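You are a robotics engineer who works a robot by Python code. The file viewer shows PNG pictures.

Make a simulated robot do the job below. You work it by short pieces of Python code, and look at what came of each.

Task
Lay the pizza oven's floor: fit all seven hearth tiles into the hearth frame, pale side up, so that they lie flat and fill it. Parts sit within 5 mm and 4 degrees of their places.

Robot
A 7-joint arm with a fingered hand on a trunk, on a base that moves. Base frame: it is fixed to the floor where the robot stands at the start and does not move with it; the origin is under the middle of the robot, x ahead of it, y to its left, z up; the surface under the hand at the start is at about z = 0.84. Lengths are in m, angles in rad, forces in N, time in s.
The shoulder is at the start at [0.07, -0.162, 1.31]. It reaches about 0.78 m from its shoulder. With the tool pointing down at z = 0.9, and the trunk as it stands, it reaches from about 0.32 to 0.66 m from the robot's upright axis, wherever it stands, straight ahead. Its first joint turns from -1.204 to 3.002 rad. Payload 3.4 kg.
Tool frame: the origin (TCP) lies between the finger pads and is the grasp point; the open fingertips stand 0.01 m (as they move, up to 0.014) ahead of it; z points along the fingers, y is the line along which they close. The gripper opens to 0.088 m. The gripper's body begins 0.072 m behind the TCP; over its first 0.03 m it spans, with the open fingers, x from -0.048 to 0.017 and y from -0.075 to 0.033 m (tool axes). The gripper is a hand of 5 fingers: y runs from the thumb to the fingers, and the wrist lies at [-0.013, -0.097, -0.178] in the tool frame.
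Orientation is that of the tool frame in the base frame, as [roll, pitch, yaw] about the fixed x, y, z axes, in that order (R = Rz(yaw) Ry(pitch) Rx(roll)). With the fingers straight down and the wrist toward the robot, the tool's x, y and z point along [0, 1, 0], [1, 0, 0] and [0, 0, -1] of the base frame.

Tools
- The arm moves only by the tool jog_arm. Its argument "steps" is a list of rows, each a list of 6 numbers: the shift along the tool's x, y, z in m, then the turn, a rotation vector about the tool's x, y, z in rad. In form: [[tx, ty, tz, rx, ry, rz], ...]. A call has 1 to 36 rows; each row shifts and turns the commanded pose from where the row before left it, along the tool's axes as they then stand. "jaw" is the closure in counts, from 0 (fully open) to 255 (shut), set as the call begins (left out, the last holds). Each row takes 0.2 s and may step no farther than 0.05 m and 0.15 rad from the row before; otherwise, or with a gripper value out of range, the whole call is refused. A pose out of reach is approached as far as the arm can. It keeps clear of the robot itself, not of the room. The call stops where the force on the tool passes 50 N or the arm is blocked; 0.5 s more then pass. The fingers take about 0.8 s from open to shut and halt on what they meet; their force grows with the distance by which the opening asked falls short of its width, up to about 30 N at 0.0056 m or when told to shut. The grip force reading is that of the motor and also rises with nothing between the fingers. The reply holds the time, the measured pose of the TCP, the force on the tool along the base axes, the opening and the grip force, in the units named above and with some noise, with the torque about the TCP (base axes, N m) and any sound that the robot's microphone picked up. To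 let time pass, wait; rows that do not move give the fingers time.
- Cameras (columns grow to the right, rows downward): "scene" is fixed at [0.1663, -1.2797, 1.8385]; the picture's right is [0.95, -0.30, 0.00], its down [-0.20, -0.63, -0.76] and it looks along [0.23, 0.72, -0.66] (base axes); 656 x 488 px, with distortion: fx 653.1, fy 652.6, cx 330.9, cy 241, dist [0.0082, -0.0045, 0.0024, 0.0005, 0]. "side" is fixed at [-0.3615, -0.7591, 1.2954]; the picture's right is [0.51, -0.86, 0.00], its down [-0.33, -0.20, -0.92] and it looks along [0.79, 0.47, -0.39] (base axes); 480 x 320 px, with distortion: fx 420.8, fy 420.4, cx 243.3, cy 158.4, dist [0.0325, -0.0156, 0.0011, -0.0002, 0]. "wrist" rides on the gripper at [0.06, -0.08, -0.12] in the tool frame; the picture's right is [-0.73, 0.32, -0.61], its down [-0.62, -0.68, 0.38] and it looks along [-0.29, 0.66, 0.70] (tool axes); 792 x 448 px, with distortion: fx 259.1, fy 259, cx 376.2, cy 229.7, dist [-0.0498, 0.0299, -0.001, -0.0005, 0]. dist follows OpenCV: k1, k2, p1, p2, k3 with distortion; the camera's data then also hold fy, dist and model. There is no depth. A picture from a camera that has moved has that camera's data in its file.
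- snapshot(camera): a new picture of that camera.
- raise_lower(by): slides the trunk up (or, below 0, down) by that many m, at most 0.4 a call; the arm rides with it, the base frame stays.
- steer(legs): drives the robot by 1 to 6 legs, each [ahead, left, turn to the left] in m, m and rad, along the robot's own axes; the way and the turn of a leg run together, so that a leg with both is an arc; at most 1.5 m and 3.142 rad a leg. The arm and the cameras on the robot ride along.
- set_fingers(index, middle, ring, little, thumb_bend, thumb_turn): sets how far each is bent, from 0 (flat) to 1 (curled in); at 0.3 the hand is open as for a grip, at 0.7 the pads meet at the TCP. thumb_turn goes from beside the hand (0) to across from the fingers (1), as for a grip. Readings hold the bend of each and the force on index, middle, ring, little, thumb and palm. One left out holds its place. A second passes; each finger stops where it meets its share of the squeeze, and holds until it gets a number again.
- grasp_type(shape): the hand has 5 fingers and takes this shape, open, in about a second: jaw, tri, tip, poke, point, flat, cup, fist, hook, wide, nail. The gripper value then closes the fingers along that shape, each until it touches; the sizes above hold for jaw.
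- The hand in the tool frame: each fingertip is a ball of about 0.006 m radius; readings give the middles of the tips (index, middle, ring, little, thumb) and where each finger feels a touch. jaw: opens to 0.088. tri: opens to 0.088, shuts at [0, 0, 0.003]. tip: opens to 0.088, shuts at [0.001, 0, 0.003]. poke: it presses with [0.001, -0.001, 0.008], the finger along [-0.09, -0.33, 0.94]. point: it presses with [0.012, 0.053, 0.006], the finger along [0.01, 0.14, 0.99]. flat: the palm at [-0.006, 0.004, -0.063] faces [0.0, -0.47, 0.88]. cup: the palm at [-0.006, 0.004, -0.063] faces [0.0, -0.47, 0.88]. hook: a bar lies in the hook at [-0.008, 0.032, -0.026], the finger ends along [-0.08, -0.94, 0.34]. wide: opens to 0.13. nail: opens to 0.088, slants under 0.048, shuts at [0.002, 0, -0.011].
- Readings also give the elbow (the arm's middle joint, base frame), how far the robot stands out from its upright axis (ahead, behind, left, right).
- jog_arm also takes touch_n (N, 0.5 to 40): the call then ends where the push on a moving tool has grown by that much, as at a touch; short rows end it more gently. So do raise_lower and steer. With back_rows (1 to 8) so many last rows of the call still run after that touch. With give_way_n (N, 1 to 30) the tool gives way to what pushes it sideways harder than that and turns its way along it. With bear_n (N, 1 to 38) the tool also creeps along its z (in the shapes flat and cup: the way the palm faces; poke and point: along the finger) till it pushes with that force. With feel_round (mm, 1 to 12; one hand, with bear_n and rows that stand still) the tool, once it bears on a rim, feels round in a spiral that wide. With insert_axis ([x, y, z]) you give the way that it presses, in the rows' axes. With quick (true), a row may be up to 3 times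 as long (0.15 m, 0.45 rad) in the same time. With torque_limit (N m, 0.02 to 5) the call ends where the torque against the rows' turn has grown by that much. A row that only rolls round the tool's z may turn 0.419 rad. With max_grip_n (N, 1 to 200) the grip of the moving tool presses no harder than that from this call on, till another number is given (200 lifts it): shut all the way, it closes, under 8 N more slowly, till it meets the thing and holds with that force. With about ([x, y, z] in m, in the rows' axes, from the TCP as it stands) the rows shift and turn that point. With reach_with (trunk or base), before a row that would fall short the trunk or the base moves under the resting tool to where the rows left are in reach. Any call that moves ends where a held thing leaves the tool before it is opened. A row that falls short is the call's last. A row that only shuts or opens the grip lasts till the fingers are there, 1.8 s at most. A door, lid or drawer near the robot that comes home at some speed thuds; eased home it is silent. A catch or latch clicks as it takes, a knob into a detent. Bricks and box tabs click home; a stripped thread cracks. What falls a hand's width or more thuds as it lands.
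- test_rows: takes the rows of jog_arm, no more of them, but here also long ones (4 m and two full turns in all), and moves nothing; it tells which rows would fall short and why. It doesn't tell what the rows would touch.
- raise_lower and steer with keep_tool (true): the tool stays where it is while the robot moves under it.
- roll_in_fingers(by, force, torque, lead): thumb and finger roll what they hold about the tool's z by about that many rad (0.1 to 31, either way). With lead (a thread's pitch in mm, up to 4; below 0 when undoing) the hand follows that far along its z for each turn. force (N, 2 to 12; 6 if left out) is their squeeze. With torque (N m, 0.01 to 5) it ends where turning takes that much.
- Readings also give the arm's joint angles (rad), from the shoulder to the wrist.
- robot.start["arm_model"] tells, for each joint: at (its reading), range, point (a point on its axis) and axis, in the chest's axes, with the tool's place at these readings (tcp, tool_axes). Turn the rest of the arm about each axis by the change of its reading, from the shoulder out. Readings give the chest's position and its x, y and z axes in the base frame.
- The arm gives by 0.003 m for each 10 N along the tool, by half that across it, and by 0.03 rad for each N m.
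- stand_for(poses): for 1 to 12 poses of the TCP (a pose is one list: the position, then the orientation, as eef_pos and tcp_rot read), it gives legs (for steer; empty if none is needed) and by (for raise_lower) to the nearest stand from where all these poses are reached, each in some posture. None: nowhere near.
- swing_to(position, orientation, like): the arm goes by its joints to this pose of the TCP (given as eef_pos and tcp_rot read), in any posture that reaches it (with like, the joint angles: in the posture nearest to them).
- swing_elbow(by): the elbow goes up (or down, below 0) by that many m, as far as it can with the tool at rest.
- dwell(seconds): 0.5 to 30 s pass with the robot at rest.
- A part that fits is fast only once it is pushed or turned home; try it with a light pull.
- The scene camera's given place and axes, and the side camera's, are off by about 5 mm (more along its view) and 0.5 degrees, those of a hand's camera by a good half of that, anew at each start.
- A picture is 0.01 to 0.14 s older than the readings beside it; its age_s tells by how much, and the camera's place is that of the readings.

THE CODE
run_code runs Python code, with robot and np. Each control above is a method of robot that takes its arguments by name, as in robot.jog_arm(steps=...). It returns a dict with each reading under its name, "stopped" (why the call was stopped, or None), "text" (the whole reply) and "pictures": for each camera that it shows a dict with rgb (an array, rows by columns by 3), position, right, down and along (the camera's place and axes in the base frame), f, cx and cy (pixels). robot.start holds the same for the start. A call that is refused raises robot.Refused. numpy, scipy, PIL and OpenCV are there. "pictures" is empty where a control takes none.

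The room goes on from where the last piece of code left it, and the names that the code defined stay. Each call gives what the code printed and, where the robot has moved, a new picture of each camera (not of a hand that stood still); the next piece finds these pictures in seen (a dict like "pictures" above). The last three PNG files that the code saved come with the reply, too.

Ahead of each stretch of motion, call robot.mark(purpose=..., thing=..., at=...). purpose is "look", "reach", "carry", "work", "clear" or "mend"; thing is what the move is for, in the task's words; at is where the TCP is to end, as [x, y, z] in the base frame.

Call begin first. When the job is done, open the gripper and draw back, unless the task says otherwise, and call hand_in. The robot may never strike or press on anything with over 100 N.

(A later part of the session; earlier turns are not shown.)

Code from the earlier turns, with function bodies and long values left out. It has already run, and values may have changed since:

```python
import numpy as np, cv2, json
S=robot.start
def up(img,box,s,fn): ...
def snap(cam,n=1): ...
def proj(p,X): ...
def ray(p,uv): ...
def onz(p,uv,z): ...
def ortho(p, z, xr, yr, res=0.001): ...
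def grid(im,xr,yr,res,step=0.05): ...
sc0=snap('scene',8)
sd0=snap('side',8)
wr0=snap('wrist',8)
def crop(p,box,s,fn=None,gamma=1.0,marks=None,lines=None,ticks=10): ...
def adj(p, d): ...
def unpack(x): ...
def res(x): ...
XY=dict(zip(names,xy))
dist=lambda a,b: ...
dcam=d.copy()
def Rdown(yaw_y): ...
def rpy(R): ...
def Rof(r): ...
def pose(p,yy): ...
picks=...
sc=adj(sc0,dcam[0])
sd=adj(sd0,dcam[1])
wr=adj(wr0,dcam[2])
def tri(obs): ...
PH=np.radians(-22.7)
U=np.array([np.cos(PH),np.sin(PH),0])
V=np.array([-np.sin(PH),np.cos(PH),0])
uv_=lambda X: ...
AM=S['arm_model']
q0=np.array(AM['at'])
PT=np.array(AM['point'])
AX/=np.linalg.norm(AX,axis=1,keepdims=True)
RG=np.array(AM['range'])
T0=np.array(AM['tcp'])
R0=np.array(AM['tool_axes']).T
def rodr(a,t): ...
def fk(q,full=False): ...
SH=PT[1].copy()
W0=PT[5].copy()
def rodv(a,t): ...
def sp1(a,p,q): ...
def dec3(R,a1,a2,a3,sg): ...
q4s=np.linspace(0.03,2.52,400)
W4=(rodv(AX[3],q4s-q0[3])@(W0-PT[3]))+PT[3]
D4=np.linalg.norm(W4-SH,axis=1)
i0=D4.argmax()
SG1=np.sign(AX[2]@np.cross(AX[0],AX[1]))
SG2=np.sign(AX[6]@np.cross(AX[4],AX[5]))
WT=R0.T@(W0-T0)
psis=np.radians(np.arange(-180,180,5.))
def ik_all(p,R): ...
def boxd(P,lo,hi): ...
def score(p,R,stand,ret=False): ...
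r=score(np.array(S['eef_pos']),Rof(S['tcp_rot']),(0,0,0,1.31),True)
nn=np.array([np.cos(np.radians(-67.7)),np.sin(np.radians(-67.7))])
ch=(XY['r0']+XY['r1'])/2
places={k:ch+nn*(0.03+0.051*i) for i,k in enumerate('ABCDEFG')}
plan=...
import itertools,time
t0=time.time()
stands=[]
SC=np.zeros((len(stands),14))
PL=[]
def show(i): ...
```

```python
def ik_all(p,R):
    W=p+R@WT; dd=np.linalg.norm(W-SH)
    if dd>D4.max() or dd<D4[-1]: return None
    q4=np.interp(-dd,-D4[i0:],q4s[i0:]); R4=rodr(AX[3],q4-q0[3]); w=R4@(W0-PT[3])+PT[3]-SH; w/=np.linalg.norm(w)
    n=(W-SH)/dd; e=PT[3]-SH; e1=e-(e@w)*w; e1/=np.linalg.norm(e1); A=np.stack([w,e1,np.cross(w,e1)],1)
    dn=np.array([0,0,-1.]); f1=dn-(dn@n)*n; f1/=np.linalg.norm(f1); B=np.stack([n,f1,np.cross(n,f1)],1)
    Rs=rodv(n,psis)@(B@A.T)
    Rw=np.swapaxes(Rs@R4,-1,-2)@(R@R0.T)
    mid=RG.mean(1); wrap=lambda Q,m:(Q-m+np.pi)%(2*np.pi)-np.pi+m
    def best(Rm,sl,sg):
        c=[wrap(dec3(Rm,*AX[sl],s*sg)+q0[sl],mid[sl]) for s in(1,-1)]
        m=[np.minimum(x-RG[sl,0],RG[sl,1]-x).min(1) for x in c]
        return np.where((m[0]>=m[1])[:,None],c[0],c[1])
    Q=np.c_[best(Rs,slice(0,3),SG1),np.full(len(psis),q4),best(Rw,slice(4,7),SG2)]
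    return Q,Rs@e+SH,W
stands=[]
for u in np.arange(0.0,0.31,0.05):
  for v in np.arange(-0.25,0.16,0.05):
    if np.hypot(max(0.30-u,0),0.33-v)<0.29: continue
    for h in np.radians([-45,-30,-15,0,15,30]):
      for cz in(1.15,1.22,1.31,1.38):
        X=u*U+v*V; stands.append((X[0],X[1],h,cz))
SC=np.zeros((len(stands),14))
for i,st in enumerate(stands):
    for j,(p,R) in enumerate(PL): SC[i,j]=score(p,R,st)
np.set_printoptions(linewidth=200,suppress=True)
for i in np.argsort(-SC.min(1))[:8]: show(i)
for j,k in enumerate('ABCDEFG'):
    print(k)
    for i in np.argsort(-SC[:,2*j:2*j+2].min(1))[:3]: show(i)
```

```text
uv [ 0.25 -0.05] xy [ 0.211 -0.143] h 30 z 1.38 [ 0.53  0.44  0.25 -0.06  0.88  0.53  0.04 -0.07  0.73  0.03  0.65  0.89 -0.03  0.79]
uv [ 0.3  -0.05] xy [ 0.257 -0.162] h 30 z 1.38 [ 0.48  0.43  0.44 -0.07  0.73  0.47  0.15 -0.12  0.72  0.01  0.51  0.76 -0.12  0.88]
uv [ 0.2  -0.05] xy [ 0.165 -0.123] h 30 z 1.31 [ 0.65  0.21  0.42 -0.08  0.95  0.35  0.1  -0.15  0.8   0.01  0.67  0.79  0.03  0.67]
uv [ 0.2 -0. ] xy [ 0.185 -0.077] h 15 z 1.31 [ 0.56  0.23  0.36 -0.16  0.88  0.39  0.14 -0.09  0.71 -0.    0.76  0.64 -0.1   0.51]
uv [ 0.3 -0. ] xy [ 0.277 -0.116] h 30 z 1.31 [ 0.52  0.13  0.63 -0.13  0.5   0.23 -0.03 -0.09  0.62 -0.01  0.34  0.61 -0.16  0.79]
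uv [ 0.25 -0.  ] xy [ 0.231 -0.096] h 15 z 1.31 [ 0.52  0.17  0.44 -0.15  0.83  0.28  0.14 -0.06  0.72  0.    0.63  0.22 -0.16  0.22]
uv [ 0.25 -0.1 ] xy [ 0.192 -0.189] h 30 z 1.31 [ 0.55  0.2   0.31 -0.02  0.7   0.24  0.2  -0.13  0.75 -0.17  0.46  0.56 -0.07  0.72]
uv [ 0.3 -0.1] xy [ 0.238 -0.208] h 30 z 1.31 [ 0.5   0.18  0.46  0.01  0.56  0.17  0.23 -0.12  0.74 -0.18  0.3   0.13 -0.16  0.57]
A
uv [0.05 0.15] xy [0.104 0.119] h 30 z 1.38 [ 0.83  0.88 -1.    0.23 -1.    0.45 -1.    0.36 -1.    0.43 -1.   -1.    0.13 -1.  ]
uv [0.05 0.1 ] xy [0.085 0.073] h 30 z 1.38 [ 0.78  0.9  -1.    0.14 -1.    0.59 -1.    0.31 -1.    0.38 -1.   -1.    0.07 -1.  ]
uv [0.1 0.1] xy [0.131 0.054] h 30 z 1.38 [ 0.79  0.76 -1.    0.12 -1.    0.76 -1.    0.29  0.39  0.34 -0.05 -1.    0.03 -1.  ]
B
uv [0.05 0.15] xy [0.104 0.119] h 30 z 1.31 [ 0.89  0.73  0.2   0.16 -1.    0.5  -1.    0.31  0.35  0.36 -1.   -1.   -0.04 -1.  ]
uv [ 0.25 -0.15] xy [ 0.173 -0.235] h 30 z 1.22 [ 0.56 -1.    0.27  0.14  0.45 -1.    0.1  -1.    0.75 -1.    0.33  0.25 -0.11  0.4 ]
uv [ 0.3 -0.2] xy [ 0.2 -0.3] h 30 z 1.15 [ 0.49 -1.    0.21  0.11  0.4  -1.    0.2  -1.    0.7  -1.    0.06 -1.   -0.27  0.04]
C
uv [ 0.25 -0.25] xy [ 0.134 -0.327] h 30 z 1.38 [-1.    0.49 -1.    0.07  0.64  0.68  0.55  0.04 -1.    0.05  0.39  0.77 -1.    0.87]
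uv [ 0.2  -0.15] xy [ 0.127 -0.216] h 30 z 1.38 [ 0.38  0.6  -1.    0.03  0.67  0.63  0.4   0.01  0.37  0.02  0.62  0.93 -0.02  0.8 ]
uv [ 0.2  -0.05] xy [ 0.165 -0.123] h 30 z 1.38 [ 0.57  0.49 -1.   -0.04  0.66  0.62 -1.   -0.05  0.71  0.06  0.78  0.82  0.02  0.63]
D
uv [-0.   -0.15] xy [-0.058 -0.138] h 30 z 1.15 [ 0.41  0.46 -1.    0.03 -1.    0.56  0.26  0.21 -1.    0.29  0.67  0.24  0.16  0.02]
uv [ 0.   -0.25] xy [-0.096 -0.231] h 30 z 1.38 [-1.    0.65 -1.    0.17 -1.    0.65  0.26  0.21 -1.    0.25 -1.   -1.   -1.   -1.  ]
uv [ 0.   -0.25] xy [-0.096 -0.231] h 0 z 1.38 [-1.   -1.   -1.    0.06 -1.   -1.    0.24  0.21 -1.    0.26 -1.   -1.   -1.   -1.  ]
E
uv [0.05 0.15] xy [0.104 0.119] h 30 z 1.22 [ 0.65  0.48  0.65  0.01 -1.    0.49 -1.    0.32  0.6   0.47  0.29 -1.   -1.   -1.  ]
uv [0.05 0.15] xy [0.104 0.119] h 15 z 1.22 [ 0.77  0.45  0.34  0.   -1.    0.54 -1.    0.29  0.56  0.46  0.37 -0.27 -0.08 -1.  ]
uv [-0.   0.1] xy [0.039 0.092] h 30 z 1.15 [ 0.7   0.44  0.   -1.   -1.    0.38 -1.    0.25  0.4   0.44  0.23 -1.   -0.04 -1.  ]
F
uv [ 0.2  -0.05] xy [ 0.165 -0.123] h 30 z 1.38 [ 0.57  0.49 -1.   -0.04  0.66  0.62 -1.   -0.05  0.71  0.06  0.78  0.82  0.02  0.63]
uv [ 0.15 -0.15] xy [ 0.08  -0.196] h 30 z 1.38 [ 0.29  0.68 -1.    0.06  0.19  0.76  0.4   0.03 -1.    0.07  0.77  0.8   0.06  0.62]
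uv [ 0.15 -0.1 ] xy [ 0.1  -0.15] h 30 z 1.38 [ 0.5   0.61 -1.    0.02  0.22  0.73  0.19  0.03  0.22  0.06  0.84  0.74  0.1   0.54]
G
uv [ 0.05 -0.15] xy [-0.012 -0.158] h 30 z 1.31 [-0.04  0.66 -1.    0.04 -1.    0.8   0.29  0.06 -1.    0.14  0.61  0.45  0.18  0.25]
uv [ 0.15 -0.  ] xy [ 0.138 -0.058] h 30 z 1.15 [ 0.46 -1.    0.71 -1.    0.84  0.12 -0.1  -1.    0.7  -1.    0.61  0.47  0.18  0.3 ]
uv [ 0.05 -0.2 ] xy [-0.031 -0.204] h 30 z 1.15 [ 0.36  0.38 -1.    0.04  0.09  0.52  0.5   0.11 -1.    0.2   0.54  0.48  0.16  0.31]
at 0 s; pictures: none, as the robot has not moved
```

```python
yaws=np.arange(-180,180,15)
print('              ',' '.join('%5d'%y for y in yaws))
for cz in(1.15,1.25,1.35,1.44):
  for p in[(0.3,0.1),(0.45,0.1),(0.25,-0.15),(0.35,-0.15),(0.45,-0.15),(0.55,-0.15),(0.2,-0.4),(0.35,-0.4),(0.45,-0.4),(0.1,-0.55),(0.25,-0.55)]:
    print(cz,'%5.2f %5.2f'%p,' '.join('%5.2f'%score(np.array([*p,0.865]),Rdown(y),(0,0,0,cz)) for y in yaws))
for p,y,cz in[((0.35,-0.15),-67,1.3),((0.45,-0.15),-67,1.3),((0.35,-0.15),-22,1.3),((0.35,-0.15),60,1.3),((0.35,-0.15),135,1.3)]:
    r=score(np.array([*p,0.865]),Rdown(y),(0,0,0,cz),True); print(p,y,r[0].round(2),r[1].round(2),r[2].round(2))
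print(RG)
```

```text
-180  -165  -150  -135  -120  -105   -90   -75   -60   -45   -30   -15     0    15    30    45    60    75    90   105   120   135   150   165
1.15  0.30  0.10  0.30  0.20  0.12  0.04 -0.01 -0.05 -0.07 -0.07 -0.07 -0.05 -0.04 -0.02  0.03  0.10  0.15  0.14  0.17  0.22  0.30  0.40  0.51  0.50  0.46  0.40
1.15  0.45  0.10 -0.17 -0.29 -0.34 -0.31 -0.23 -0.15 -0.11 -0.06  0.01  0.05  0.14  0.20  0.29  0.36  0.46  0.52  0.55  0.55  0.54  0.51  0.47  0.36  0.19 -0.00
1.15  0.25 -0.15  0.22  0.19  0.18  0.13  0.10  0.03 -1.00 -1.00 -1.00 -1.00 -1.00 -1.00 -1.00 -1.00 -1.00 -1.00 -1.00 -1.00  0.01  0.08  0.14  0.19  0.23  0.25
1.15  0.35 -0.15  0.14  0.13  0.09  0.10  0.09  0.07  0.05  0.03  0.01 -0.03 -1.00 -1.00 -1.00 -1.00 -0.00  0.07  0.17  0.26  0.36  0.45  0.45  0.34  0.26  0.19
1.15  0.45 -0.15  0.00 -0.02 -0.01 -0.01  0.01  0.05  0.06  0.05  0.09  0.08  0.10  0.19  0.27  0.30  0.36  0.45  0.55  0.67  0.59  0.46  0.33  0.22  0.11  0.04
1.15  0.55 -0.15 -1.00 -1.00 -0.36 -0.11 -0.04 -0.02  0.04  0.08  0.14  0.19  0.25  0.35  0.49  0.63  0.70  0.70  0.69  0.59  0.44  0.24  0.03 -0.23 -1.00 -1.00
1.15  0.20 -0.40  0.41  0.34  0.24  0.15  0.06 -1.00 -1.00 -1.00 -1.00 -1.00 -0.00  0.08  0.17  0.27  0.36  0.45  0.51  0.56  0.53  0.48  0.44  0.41  0.38  0.44
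1.15  0.35 -0.40  0.25  0.32  0.26  0.24  0.20  0.23  0.26  0.28  0.24  0.23  0.25  0.31  0.39  0.49  0.60  0.72  0.69  0.53  0.38  0.26  0.18  0.13  0.11  0.17
1.15  0.45 -0.40 -0.06  0.09  0.26  0.26  0.24  0.20  0.19  0.20  0.24  0.31  0.44  0.61  0.68  0.79  0.77  0.60  0.44  0.29  0.12 -0.04 -0.16 -0.25 -0.26 -0.18
1.15  0.10 -0.55  0.59  0.64  0.54  0.45  0.38  0.33  0.32  0.35  0.40  0.44  0.47  0.49  0.50  0.50  0.47  0.31  0.19  0.11  0.08  0.09  0.16  0.28  0.42  0.51
1.15  0.25 -0.55  0.37  0.49  0.57  0.56  0.55  0.55  0.50  0.48  0.49  0.54  0.53  0.54  0.57  0.62  0.61  0.40  0.21  0.06 -0.05 -0.11 -0.10 -0.04  0.07  0.22
1.25  0.30  0.10  0.29  0.19  0.11  0.03 -0.03 -0.06 -0.09 -0.10 -0.10 -0.10 -0.08 -0.04 -0.01  0.05  0.12  0.26  0.38  0.43  0.51  0.50  0.48  0.45  0.41  0.37
1.25  0.45  0.10 -1.00 -1.00 -1.00 -1.00 -1.00 -0.20 -0.12 -0.05 -0.01  0.04  0.11  0.19  0.25  0.34  0.45  0.48  0.49  0.49  0.47  0.44  0.40  0.34  0.15 -1.00
1.25  0.25 -0.15  0.28  0.23  0.19  0.12  0.10  0.05 -0.02 -0.06 -0.15 -0.14 -1.00 -1.00 -1.00 -1.00  0.01  0.06  0.12  0.18  0.24  0.31  0.36  0.40  0.40  0.35
1.25  0.35 -0.15  0.24  0.17  0.14  0.13  0.10  0.07  0.03 -0.00 -0.03 -0.05 -0.08 -0.03  0.13  0.19  0.24  0.30  0.38  0.47  0.56  0.63  0.54  0.45  0.33  0.27
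1.25  0.45 -0.15  0.06  0.05  0.05  0.04  0.05  0.08  0.08  0.07  0.08  0.10  0.14  0.23  0.37  0.51  0.56  0.65  0.75  0.78  0.67  0.53  0.41  0.29  0.18  0.10
1.25  0.55 -0.15 -1.00 -1.00 -1.00 -1.00  0.05  0.02  0.09  0.13  0.19  0.25  0.32  0.43  0.56  0.72  0.72  0.72  0.70  0.66  0.48  0.22 -1.00 -1.00 -1.00 -1.00
1.25  0.20 -0.40  0.37  0.33  0.28  0.24  0.23  0.22  0.17  0.15  0.15  0.18  0.24  0.31  0.39  0.47  0.56  0.65  0.72  0.77  0.66  0.55  0.40  0.26  0.31  0.36
1.25  0.35 -0.40  0.25  0.33  0.29  0.23  0.21  0.18  0.17  0.21  0.24  0.35  0.46  0.51  0.59  0.69  0.60  0.89  0.68  0.52  0.35  0.24  0.16  0.09  0.11  0.18
1.25  0.45 -0.40 -0.12  0.08  0.27  0.31  0.27  0.23  0.22  0.22  0.29  0.42  0.62  0.80  0.88  0.94  0.88  0.76  0.55  0.35  0.13 -0.13 -1.00 -1.00 -1.00 -1.00
1.25  0.10 -0.55  0.48  0.54  0.56  0.62  0.48  0.41  0.38  0.35  0.37  0.65  0.65  0.58  0.55  0.46  0.39  0.31  0.22  0.15  0.12  0.13  0.16  0.23  0.31  0.40
1.25  0.25 -0.55  0.33  0.46  0.53  0.51  0.49  0.49  0.49  0.60  0.68  0.73  0.63  0.81  0.83  0.85  0.64  0.43  0.22  0.05 -0.09 -0.16 -0.15 -0.09  0.03  0.18
1.35  0.30  0.10  0.20  0.13  0.06 -0.01 -0.05 -0.08 -0.09 -0.09 -0.09 -0.07 -0.04 -0.02  0.01  0.10  0.22  0.35  0.39  0.41  0.41  0.40  0.38  0.34  0.30  0.25
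1.35  0.45  0.10 -1.00 -1.00 -1.00 -1.00 -1.00 -1.00 -1.00 -1.00 -0.01  0.06  0.13  0.22  0.26  0.31  0.34  0.37  0.38  0.37  0.35  0.30  0.19 -1.00 -1.00 -1.00
1.35  0.25 -0.15  0.35  0.27  0.20  0.16  0.12  0.07 -0.01 -0.09 -0.04  0.10  0.21  0.34  0.34  0.35  0.38  0.42  0.47  0.52  0.58  0.64  0.69  0.58  0.48  0.43
1.35  0.35 -0.15  0.28  0.23  0.18  0.15  0.12  0.09  0.06  0.02 -0.01  0.04  0.15  0.28  0.40  0.53  0.57  0.63  0.71  0.79  0.77  0.73  0.59  0.49  0.42  0.31
1.35  0.45 -0.15 -0.01  0.05  0.06  0.07  0.09  0.12  0.13  0.11  0.14  0.17  0.22  0.33  0.51  0.70  0.72  0.72  0.71  0.69  0.66  0.56  0.41  0.25  0.13  0.03
1.35  0.55 -0.15 -1.00 -1.00 -1.00 -1.00 -1.00 -1.00  0.10  0.23  0.27  0.35  0.44  0.56  0.59  0.61  0.62  0.60  0.49  0.18 -1.00 -1.00 -1.00 -1.00 -1.00 -1.00
1.35  0.20 -0.40  0.34  0.32  0.25  0.22  0.19  0.19  0.17  0.22  0.40  0.43  0.56  0.57  0.71  0.79  0.88  0.96  0.87  0.75  0.64  0.53  0.47  0.43  0.36  0.34
1.35  0.35 -0.40  0.23  0.34  0.33  0.28  0.23  0.22  0.23  0.27  0.35  0.48  0.67  0.83  0.91  0.93  0.93  0.91  0.73  0.54  0.38  0.24  0.15  0.11  0.10  0.13
1.35  0.45 -0.40 -1.00 -1.00 -1.00  0.28  0.35  0.29  0.31  0.37  0.46  0.58  0.77  0.85  0.86  0.83  0.68  0.47  0.15 -1.00 -1.00 -1.00 -1.00 -1.00 -1.00 -1.00
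1.35  0.10 -0.55  0.46  0.47  0.48  0.53  0.38  0.35  0.42  0.40  0.39  0.63  0.62  0.59  0.57  0.49  0.42  0.23 -0.00 -1.00 -1.00 -1.00  0.05  0.21  0.32  0.38
1.35  0.25 -0.55  0.21  0.39  0.48  0.46  0.44  0.48  0.51  0.63  0.74  0.66  0.62  0.91  0.77  0.59  0.35 -1.00 -1.00 -1.00 -1.00 -1.00 -1.00 -1.00 -1.00 -1.00
1.44  0.30  0.10 -1.00 -1.00 -1.00 -1.00 -1.00 -1.00 -1.00 -0.16 -0.11 -0.07 -0.03  0.00  0.06  0.12  0.18  0.23  0.26  0.28  0.27  0.25  0.22  0.16  0.09 -0.01
1.44  0.45  0.10 -1.00 -1.00 -1.00 -1.00 -1.00 -1.00 -1.00 -1.00 -1.00 -1.00 -1.00  0.01  0.07  0.13  0.17  0.19  0.18  0.14 -1.00 -1.00 -1.00 -1.00 -1.00 -1.00
1.44  0.25 -0.15  0.40  0.33  0.28  0.22  0.18  0.12  0.06  0.01  0.10  0.22  0.33  0.47  0.59  0.68  0.73  0.74  0.75  0.74  0.72  0.69  0.66  0.62  0.56  0.48
1.44  0.35 -0.15  0.26  0.23  0.22  0.20  0.16  0.15  0.14  0.12  0.10  0.20  0.31  0.44  0.58  0.65  0.67  0.68  0.67  0.66  0.63  0.59  0.55  0.49  0.40  0.31
1.44  0.45 -0.15 -1.00 -1.00 -1.00 -1.00 -1.00  0.12  0.21  0.24  0.26  0.30  0.38  0.51  0.54  0.57  0.58  0.58  0.56  0.45  0.19 -1.00 -1.00 -1.00 -1.00 -1.00
1.44  0.55 -0.15 -1.00 -1.00 -1.00 -1.00 -1.00 -1.00 -1.00 -1.00 -1.00  0.09  0.31  0.37  0.40  0.33  0.14 -1.00 -1.00 -1.00 -1.00 -1.00 -1.00 -1.00 -1.00 -1.00
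1.44  0.20 -0.40  0.42  0.41  0.39  0.35  0.34  0.31  0.27  0.41  0.54  0.62  0.70  0.66  0.88  0.89  0.87  0.77  0.67  0.59  0.53  0.48  0.45  0.43  0.44  0.45
1.44  0.35 -0.40 -1.00 -1.00  0.20  0.33  0.34  0.36  0.38  0.40  0.49  0.65  0.80  0.82  0.81  0.71  0.56  0.36  0.01 -1.00 -1.00 -1.00 -1.00 -1.00 -1.00 -1.00
1.44  0.45 -0.40 -1.00 -1.00 -1.00 -1.00 -1.00 -1.00  0.29  0.47  0.58  0.62  0.61  0.55  0.43  0.19 -1.00 -1.00 -1.00 -1.00 -1.00 -1.00 -1.00 -1.00 -1.00 -1.00
1.44  0.10 -0.55  0.22  0.47  0.64  0.67  0.46  0.56  0.54  0.50  0.49  0.72  0.58  0.38  0.02 -1.00 -1.00 -1.00 -1.00 -1.00 -1.00 -1.00 -1.00 -1.00 -1.00 -1.00
1.44  0.25 -0.55 -1.00 -1.00 -1.00  0.28  0.49  0.55  0.64  0.73  0.72  0.65  0.54  0.35 -0.09 -1.00 -1.00 -1.00 -1.00 -1.00 -1.00 -1.00 -1.00 -1.00 -1.00 -1.00
(0.35, -0.15) -67 0.0 [ 1.46  0.26 -2.55  2.01 -2.19  1.41  0.1 ] [ 0.37 -0.22  1.24]
(0.45, -0.15) -67 0.11 [ 1.48  0.28 -2.45  1.66  1.05 -1.3   2.87] [ 0.37 -0.22  1.25]
(0.35, -0.15) -22 0.09 [-0.3   0.12 -0.22  2.17 -0.33 -1.32  0.64] [ 0.01 -0.19  1.  ]
(0.35, -0.15) 60 0.53 [ 1.08  1.07 -1.99  1.98  0.64 -0.31  0.36] [ 0.22 -0.42  1.21]
(0.35, -0.15) 135 0.48 [ 1.27  0.77 -2.07  1.58  2.11 -0.93 -1.91] [ 0.29 -0.36  1.22]
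[[-1.15192  2.96706]
 [-0.40143  2.56563]
 [-2.56563  2.56563]
 [ 0.03491  2.51327]
 [-2.86234  2.86234]
 [-1.41372  1.41372]
 [-3.00197  3.00197]]
at 0 s; pictures: none, as the robot has not moved
```

```python
open('mdl.py','w').write('''
import numpy as np, cv2
from scipy.optimize import least_squares
from scipy.spatial.transform import Rotation as Rot
from scipy.ndimage import map_coordinates, gaussian_filter
def base_poly(R,L,c):
    t=np.radians(np.arange(-90,91,15.)); P=np.c_[R*np.cos(t),R*np.sin(t)]
    return np.vstack([P,[[-L+c,R],[-L,R-c],[-L,-R+c],[-L+c,-R]]])
def offs(P,d):
    e=np.roll(P,-1,0)-P; n=np.c_[e[:,1],-e[:,0]]; n/=np.linalg.norm(n,axis=1,keepdims=True)
    m=np.roll(n,1,0); return P+d*(n+m)/(1+(n*m).sum(1))[:,None]
def clip(P,ids,n,s,lab):
    # keep n.p<=s ; ids[i] labels edge i->i+1
    out=[];oi=[];d=P@n-s
    for i in range(len(P)):
        j=(i+1)%len(P)
        if d[i]<=0:
            out.append(P[i]);oi.append(ids[i])
            if d[j]>0: out.append(P[i]+(P[j]-P[i])*d[i]/(d[i]-d[j]));oi.append(lab)
        elif d[j]<=0:
            out.append(P[i]+(P[j]-P[i])*d[i]/(d[i]-d[j]));oi.append(ids[i])
    return np.array(out),oi
TN='ABCDEFG'
def rot2(a): return np.array([[np.cos(a),-np.sin(a)],[np.sin(a),np.cos(a)]])
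def outline_st(g,d):
    # outline in strip coords: x = s (along n), y = t (left of n)
    return offs(base_poly(g['R'],g['L'],g['c']),d)@rot2(g['cut'])
def tile_layers(g,k):
    P=outline_st(g,-g['g']); ids=list(range(len(P))); out=[]
    for sh in (0,g['lap']):
        Q,I=P,ids
        if k!='A': Q,I=clip(Q,I,np.array([-1.,0]),-(g['a'+k]+sh),'o')
        if k!='G': Q,I=clip(Q,I,np.array([1.,0]),g['b'+k]+sh,'l')
        out.append((Q,I))
    return out # top, bottom
def centroid(P):
    x,y=P.T;x2,y2=np.roll(P,-1,0).T;cr=x*y2-x2*y;A=cr.sum()/2
    return np.array([((x+x2)*cr).sum(),((y+y2)*cr).sum()])/(6*A),A
def Rz(a): return np.array([[np.cos(a),-np.sin(a),0],[np.sin(a),np.cos(a),0],[0,0,1.]])
def z3(P,z): return np.c_[P,np.full(len(P),z)]
''')
exec(open('mdl.py').read())
G=dict(R=0.1625,L=0.163,c=0.0415,cut=np.radians(-45),g=0.002,lap=0.0075,T=0.02,tw=0.003,zt=0.8403,hr=0.014,hf=0.003,fx=0.425,fy=-0.308,fa=np.radians(-22.7),hl=0.0097)
P_=outline_st(G,0); print(P_[:,0].min(),P_[:,0].max())
s0=P_[:,0].min()+0.002
for i,k in enumerate(TN):
    G['a'+k]=s0+i*0.0515; G['b'+k]=s0+i*0.0515+0.05
CEN={}
for k in TN:
    (Pt,It),(Pb,Ib)=tile_layers(G,k); c1,a1=centroid(Pt); c2,a2=centroid(Pb); CEN[k]=(c1*a1+c2*a2)/(a1+a2)
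    L_={l:np.linalg.norm(Pt[(i+1)%len(Pt)]-Pt[i]).round(4) for i,l in enumerate(It)}
    print(k,CEN[k].round(4),L_)
```

```text
-0.2008183258569795 0.1625
A [-0.1673 -0.0004] {12: np.float64(0.0707), 13: np.float64(0.057), 14: np.float64(0.0707), 'l': np.float64(0.157)}
B [-0.1166 -0.0009] {11: np.float64(0.0205), 12: np.float64(0.0477), 'o': np.float64(0.16), 14: np.float64(0.0707), 'l': np.float64(0.2562)}
C [-0.066  -0.0087] {10: np.float64(0.0373), 11: np.float64(0.0196), 'o': np.float64(0.2589), 14: np.float64(0.0707), 'l': np.float64(0.3351)}
D [-0.0154 -0.0196] {8: np.float64(0.0057), 9: np.float64(0.0419), 10: np.float64(0.003), 'o': np.float64(0.3372), 14: np.float64(0.0218), 15: np.float64(0.0346), 'l': np.float64(0.3586)}
E [ 0.0353 -0.0168] {7: np.float64(0.0169), 8: np.float64(0.0347), 'o': np.float64(0.3584), 15: np.float64(0.021), 16: np.float64(0.041), 'l': np.float64(0.3183)}
F [ 0.0861 -0.0039] {6: np.float64(0.0358), 7: np.float64(0.0233), 'o': np.float64(0.3162), 16: np.float64(0.0707), 'l': np.float64(0.2355)}
G [ 0.1322 -0.    ] {0: np.float64(0.042), 1: np.float64(0.0419), 2: np.float64(0.0419), 3: np.float64(0.0419), 4: np.float64(0.0419), 5: np.float64(0.0419), 6: np.float64(0.0042), 'o': np.float64(0.2328), 16: np.float64(0.0045)}
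at 0 s; pictures: none, as the robot has not moved
```

```python
open('fit.py','w').write('''
def tile_pose(g,key):
    # key like 'A0': pose id ; returns R,t of tile ref point (CEN, bottom)
    R=Rz(g[key+'n'])@Rot.from_rotvec([g.get(key+'rx',0),g.get(key+'ry',0),0]).as_matrix()
    return R,np.array([g[key+'x'],g[key+'y'],g['zt']+g.get(key+'z',0)])
def cam_of(g,v):
    p=v['pic']; d=np.array([g[v['cam']+str(i)] for i in range(6)])
    if v['cam']=='wr': d=d+np.array([g.get(v['id']+'_'+str(i),0) for i in range(6)])
    return adj(p,d)
def build(g,v):
    # returns edges {label:(P0,P1,pol,cls)}, prisms [(R,t,P,z0,z1)]
    E={};PR=[]
    if v.get('frame',True):
        Rf=Rz(g['fa']);tf=np.array([g['fx'],g['fy'],g['zt']]);Pi=base_poly(g['R'],g['L'],g['c']);Po=offs(Pi,g['tw'])
        W=lambda P,z:z3(P,z)@Rf.T+tf
        a,b,c,d=W(Po,g['hr']),W(Po,0),W(Pi,g['hr']),W(Pi,g['hf']);n=len(Pi)
        for i in range(n):
            j=(i+1)%n
            E['f','ot',i]=(a[i],a[j]);E['f','ob',i]=(b[i],b[j]);E['f','it',i]=(c[i],c[j]);E['f','ib',i]=(d[i],d[j])
            PR.append((Rf,tf,np.array([Pi[i],Po[i],Po[j],Pi[j]]),0,g['hr']))
    for key in v['tiles']:
        k=key[0];R,t=tile_pose(g,key);(Pt,It),(Pb,Ib)=tile_layers(g,k);Pt=Pt-CEN[k];Pb=Pb-CEN[k]
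        a=z3(Pt,g['T'])@R.T+t;b=z3(Pb,g['hl'])@R.T+t;c=z3(Pt,g['hl'])@R.T+t
        for i,l in enumerate(It):
            j=(i+1)%len(Pt);E[key,'top',l]=(a[i],a[j])
            if l=='o':E[key,'und',l]=(c[i],c[j])
        for i,l in enumerate(Ib):
            if l=='l':E[key,'lip',l]=(b[i],b[(i+1)%len(Pb)])
        PR.append((R,t,Pt,g['hl'],g['T']));PR.append((R,t,Pb,0,g['hl']))
    return E,PR
def hidden(X,o,PR):
    h=np.zeros(len(X),bool)
    for R,t,P,z0,z1 in PR:
        x=(X-t)@R;oo=(o-t)@R;d=oo-x
        e=np.roll(P,-1,0)-P;ln=np.linalg.norm(e,axis=1);ok=ln>1e-6;n=np.c_[e[ok,1],-e[ok,0],np.zeros(ok.sum())]/ln[ok,None];c=(n[:,:2]*P[ok]).sum(1)
        n=np.vstack([n,[0,0,1],[0,0,-1]]);c=np.r_[c,z1,-z0]-0.0002
        num=c-x@n.T;den=d@n.T
        with np.errstate(all='ignore'): tt=num/den
        lo=np.where(den<0,tt,-1e9).max(1);hi=np.where(den>0,tt,1e9).min(1)
        h|=(np.maximum(lo,0)<np.minimum(hi,1))
    return h
def measure(g,v,w=2.5,step=3.,thr=3.):
    cam=cam_of(g,v);E,PR=build(g,v);o=cam['position']
    if 'gray' not in v:
        f=v['pic']['f32'] if 'f32' in v['pic'] else v['pic']['rgb'].astype(np.float32)
        v['gray']=gaussian_filter(f[...,1]*0.5+f[...,2]*0.3+f[...,0]*0.2,0.5)
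    I=v['gray'];H,Wd=I.shape;out=[];labs=[];Ts=[];Xs=[];Ds=[];pols=[]
    for lab,(A,B) in E.items():
        if v.get('use') and not v['use'](lab): continue
        L=np.linalg.norm(B-A)
        if L<0.006: continue
        e=(B-A)/L;n=np.cross(e,[0,0,1.]);m=(A+B)/2;vv=(o-m)/np.linalg.norm(o-m);fac=n@vv
        pxm=cam['f']/np.linalg.norm(o-m)
        ty=lab[1];pol=-1
        if ty=='ot':
            pol=1
            if fac>0.05: continue
        elif ty=='ob':
            pol=1
            if fac<0.15: continue
        elif ty=='ib':
            pol=-1
            if fac>-0.15 or (g['hr']-g['hf'])*abs(fac)*pxm<2.2: continue
        elif ty=='it':
            pol=1
            if fac>-0.15 or g['tw']*pxm*vv[2]<2.0: continue
        elif ty=='und':
            if fac*0.01*pxm<3.5: continue
        elif ty=='lip':
            if g['lap']*vv[2]*pxm<2.5 or (fac>0 and fac*0.01*pxm<0): continue
        elif ty=='top':
            if fac>0.05 and fac*0.01*pxm<2.0 and lab[2] in('o','l'): continue
        tt=np.linspace(0,1,200);X=A+(B-A)*tt[:,None];ok=(X-o)@cam['along']>0.03
        dd=(X-o)/np.linalg.norm(X-o,axis=1,keepdims=True);ok&=dd@cam['along']>0.45
        if ok.sum()<3: continue
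        tt=tt[ok];uv=proj(cam,X[ok]);s=np.r_[0,np.cumsum(np.linalg.norm(np.diff(uv,axis=0),axis=1))]
        if s[-1]<6: continue
        for t in np.interp(np.arange(2.5,s[-1]-2.4,step),s,tt):
            labs.append(lab);Ts.append(t);Xs.append(A+(B-A)*t);Ds.append(e);pols.append(pol)
    if not Xs: return []
    X=np.array(Xs);D=np.array(Ds);pols=np.array(pols);uv=proj(cam,X);tg=proj(cam,X+D*1e-4)-uv;tg/=np.linalg.norm(tg,axis=1,keepdims=True)
    nr=np.c_[-tg[:,1],tg[:,0]];ou=proj(cam,X+np.cross(D,[0,0,1.])*1e-4)-uv;nr*=np.sign((nr*ou).sum(1))[:,None]
    ok=~hidden(X,o,PR)&(uv[:,0]>w+2)&(uv[:,0]<Wd-w-3)&(uv[:,1]>w+2)&(uv[:,1]<H-w-3)
    if 'mask' in v: ok&=v['mask'][np.clip(uv[:,1].astype(int),0,H-1),np.clip(uv[:,0].astype(int),0,Wd-1)]==0
    ss=np.arange(-w-0.75,w+0.76,0.25)
    pr=0
    for a in(-1,0,1):
        Q=uv[:,None]+nr[:,None]*ss[None,:,None]+a*tg[:,None];pr=pr+map_coordinates(I,[Q[...,1],Q[...,0]],order=3,mode='nearest')/3
    gr=(pr[:,4:]-pr[:,:-4])*pols[:,None];sm=ss[2:-2]
    for i in np.where(ok)[0]:
        y=gr[i];pk=[j for j in range(1,len(y)-1) if y[j]>=y[j-1] and y[j]>y[j+1] and y[j]>thr]
        if not pk: continue
        j=max(pk,key=lambda j:y[j]*np.exp(-0.5*(sm[j]/(0.6*w))**2))
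        off=sm[j]+0.25*0.5*(y[j-1]-y[j+1])/(y[j-1]-2*y[j]+y[j+1])
        out.append((labs[i],Ts[i],uv[i]+nr[i]*off,nr[i],y[j],pols[i]))
    return out
def vres(g,v,M):
    cam=cam_of(g,v);E,_=build(g,v)
    if not M: return np.zeros(0)
    X=np.array([E[m[0]][0]+(E[m[0]][1]-E[m[0]][0])*m[1] if m[0] in E else np.full(3,np.nan) for m in M])
    r=((proj(cam,X)-np.array([m[2] for m in M]))*np.array([m[3] for m in M])).sum(1)
    r=r-np.array([m[5] for m in M])*g.get('bias_'+v['cam'],0)
    return np.nan_to_num(r)
def fit(g,views,free,ws=(3,2,1.5),extra=None,sig=0.6,verbose=True,step=3.):
    # free: {name:(prior mean or None, sigma)}
    g=dict(g);names=list(free)
    for n in names: g.setdefault(n,0.)
    mu=np.array([g[n] if free[n][0] is None else free[n][0] for n in names]);sg=np.array([free[n][1] for n in names])
    for w in ws:
        Ms=[measure(g,v,w,step) for v in views]
        def allres(g):
            r=[vres(g,v,M) for v,M in zip(views,Ms)];return r
        for it in range(3):
            r0=allres(g);r=np.concatenate(r0);J=np.zeros((len(r),len(names)));ex0=np.array(extra(g)) if extra else np.zeros(0);Je=np.zeros((len(ex0),len(names)))
            for j,n in enumerate(names):
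                h=dict(g);h[n]+=1e-5;col=[]
                for v,M,rr in zip(views,Ms,r0):
                    own=('_' in n and n[0]=='w' and n[1].isdigit() and n.split('_')[0]!=v.get('id')) or (n[:2] in('sc','sd','wr') and n[:2]!=v['cam']) or (n[0] in TN and n[1:2].isdigit() and n[:2] not in v['tiles'])
                    col.append(np.zeros(len(rr)) if own else (vres(h,v,M)-rr)/1e-5)
                J[:,j]=np.concatenate(col)
                if extra: Je[:,j]=(np.array(extra(h))-ex0)/1e-5
            x=np.array([g[n] for n in names]);dx=np.zeros(len(x))
            for k in range(6):
                rr=r+J@dx;wt=1/(1+(rr/(0.25*w))**2)/sig**2
                A=J.T@(J*wt[:,None])+np.diag(1/sg**2)+Je.T@Je;dx=-np.linalg.solve(A,J.T@(wt*r)+(x-mu)/sg**2+Je.T@ex0)
            for n,val in zip(names,x+dx): g[n]=float(val)
            if np.abs(J@dx).max()<0.3: break
    sd=dict(zip(names,np.sqrt(np.diag(np.linalg.inv(A)))))
    for v,M in zip(views,Ms):
        v['M']=M;r=vres(g,v,M)
        if verbose and len(r): print(v.get('id',v['cam']),len(r),'mad %.2f'%(1.48*np.median(np.abs(r))),end='; ')
    if verbose: print()
    return g,sd
def overlay(g,v,box,s,fn,pts=True,gamma=0.8):
    cam=cam_of(g,v);E,PR=build(g,v);L=[]
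    for lab,(A,B) in E.items():
        X=A+(B-A)*np.linspace(0,1,40)[:,None];dd=(X-cam['position']);dd/=np.linalg.norm(dd,axis=1,keepdims=True)
        ok=~hidden(X,cam['position'],PR)&(dd@cam['along']>0.42);uv=proj(cam,X)
        idx=np.where(ok)[0]
        for seg in np.split(idx,np.where(np.diff(idx)>1)[0]+1):
            if len(seg)>1: L.append((uv[seg],(0,255,0) if lab[0]=='f' else (0,80,255)))
    return crop(v['pic'],box,s,fn,gamma=gamma,lines=L,marks=[m[2] for m in v.get('M',[])] if pts else None,ticks=20)
''')
exec(open('fit.py').read())
# initial tile poses from corners
def init_pose(k,pairs):
    (Pt,It),_=tile_layers(G,k); Pt=Pt-CEN[k]
    A=[];B=[]
    for lab,end,nm in pairs:
        i=It.index(lab); A.append(Pt[(i+end)%len(Pt)]); B.append(XY[nm])
    A=np.array(A);B=np.array(B);a=A-A.mean(0);b=B-B.mean(0)
    th=np.arctan2((a[:,0]*b[:,1]-a[:,1]*b[:,0]).sum(),(a*b).sum()); t=B.mean(0)-rot2(th)@A.mean(0)
    print(k,np.degrees(th).round(1),t.round(4),np.abs(A@rot2(th).T+t-B).max().round(4))
    G[k+'0x'],G[k+'0y'],G[k+'0n']=t[0],t[1],th
init_pose('A',[('l',0,'A0'),('l',1,'A3'),(13,0,'A2'),(13,1,'A1')])
init_pose('B',[('l',0,'B1'),('l',1,'B0'),('o',0,'B3'),('o',1,'B2')])
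init_pose('C',[('l',0,'C0'),('l',1,'C3'),('o',0,'C2'),('o',1,'C1')])
init_pose('D',[('l',0,'D1'),('l',1,'D0'),('o',0,'D4'),('o',1,'D3')])
init_pose('E',[('l',0,'E1'),('l',1,'E0'),('o',0,'E4'),('o',1,'E3')])
init_pose('F',[('l',0,'F1'),('l',1,'F2'),('o',0,'F3'),('o',1,'F0')])
init_pose('G',[('o',0,'G1'),('o',1,'G0')])
mid=(XY['r0']+XY['r2'])/2; G['fx'],G['fy']=mid+U[:2]*(G['L']+G['tw'])
for c,d in zip(('sc','sd','wr'),dcam):
    for i in range(6): G[c+str(i)]=d[i]
def polymask(shape,polys):
    m=np.zeros(shape[:2],np.uint8)
    for P in polys: cv2.fillPoly(m,[np.array(P,np.int32)],1)
    return m
T0s=[k+'0' for k in TN]
v_sc=dict(cam='sc',pic=sc0,tiles=T0s,mask=polymask((488,656),[[(240,215),(275,215),(275,251),(258,251),(250,235)]]))
v_sd=dict(cam='sd',pic=sd0,tiles=T0s)
v_w0=dict(cam='wr',id='w0',pic=wr0,tiles=T0s,mask=polymask((448,792),[[(376,215),(410,190),(450,170),(792,170),(792,448),(480,448),(480,330),(365,368),(335,380),(320,365),(345,325),(385,295),(395,265),(380,235)]]))
free={}
for c,s in(('sc',1),('sd',1),('wr',0.55)):
    for i,sg in enumerate([.003,.003,.005,.006,.006,.006]): free[c+str(i)]=(0,sg*s)
    free['bias_'+c]=(0,0.2)
for k in T0s: free.update({k+'x':(None,.02),k+'y':(None,.02),k+'n':(None,.1)})
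for n in 'fx fy R L c zt'.split(): free[n]=(None,.01)
free['fa']=(None,.05); free['cut']=(np.radians(-45),0.01)
for n in 'g lap T tw hr hf hl'.split(): free[n]=(None,.002)
for k in TN:
    if k!='A': free['a'+k]=(None,.003)
    if k!='G': free['b'+k]=(None,.003)
t0=time.time()
G1,sd1=fit(G,[v_sc,v_sd,v_w0],free)
print(time.time()-t0)
def rep(g,sd,names=None):
    print('; '.join('%s %.4f(%.4f)'%(n,g[n],sd[n]) for n in (names or sd)))
rep(G1,sd1)
overlay(G1,v_sc,(200,140,510,450),4,'a.png'); overlay(G1,v_w0,(0,0,420,448),3,'b.png'); overlay(G1,v_sd,(100,95,450,280),4,'c.png')
```

```text
A -114.0 [0.6095 0.0521] 0.0021
B 67.8 [0.7644 0.0811] 0.0045
C 156.6 [ 0.745  -0.4566] 0.0019
D 58.7 [ 0.3412 -0.6075] 0.0016
E 69.9 [ 0.7133 -0.0898] 0.0016
F 157.6 [ 0.6586 -0.4322] 0.0015
G 157.8 [0.4434 0.0997] 0.0024
sc 638 mad 0.11; sd 521 mad 0.11; w0 600 mad 0.11; 
6.005455255508423
sc0 0.0021(0.0023); sc1 -0.0022(0.0021); sc2 -0.0018(0.0038); sc3 0.0051(0.0014); sc4 0.0052(0.0019); sc5 -0.0055(0.0017); bias_sc 0.0954(0.0713); sd0 0.0022(0.0019); sd1 0.0032(0.0018); sd2 0.0020(0.0028); sd3 -0.0034(0.0009); sd4 0.0023(0.0022); sd5 0.0033(0.0011); bias_sd 0.0904(0.0546); wr0 -0.0004(0.0014); wr1 0.0002(0.0014); wr2 -0.0029(0.0020); wr3 0.0009(0.0017); wr4 0.0003(0.0017); wr5 0.0052(0.0017); bias_wr 0.2403(0.0920); A0x 0.6114(0.0030); A0y 0.0553(0.0031); A0n -1.9861(0.0131); B0x 0.7672(0.0037); B0y 0.0797(0.0036); B0n 1.1871(0.0072); C0x 0.7468(0.0029); C0y -0.4565(0.0022); C0n 2.7326(0.0033); D0x 0.3429(0.0019); D0y -0.6071(0.0019); D0n 1.0240(0.0024); E0x 0.7156(0.0030); E0y -0.0880(0.0030); E0n 1.2170(0.0028); F0x 0.6588(0.0028); F0y -0.4312(0.0021); F0n 2.7471(0.0029); G0x 0.4409(0.0028); G0y 0.1007(0.0032); G0n 2.7565(0.0076); fx 0.4312(0.0021); fy -0.3089(0.0020); R 0.1609(0.0008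); L 0.1608(0.0008); c 0.0402(0.0005); zt 0.8385(0.0022); fa -0.3970(0.0028); cut -0.7862(0.0059); g 0.0010(0.0006); lap 0.0070(0.0003); T 0.0216(0.0003); tw 0.0047(0.0006); hr 0.0157(0.0006); hf 0.0031(0.0005); hl 0.0116(0.0004); bA -0.1462(0.0011); aB -0.1455(0.0012); bB -0.0958(0.0013); aC -0.0954(0.0010); bC -0.0450(0.0011); aD -0.0447(0.0013); bD 0.0048(0.0013); aE 0.0058(0.0012); bE 0.0557(0.0011); aF 0.0567(0.0008); bF 0.1065(0.0009); aG 0.1069(0.0010)
at 0 s; pictures: a.png, b.png, c.png
```

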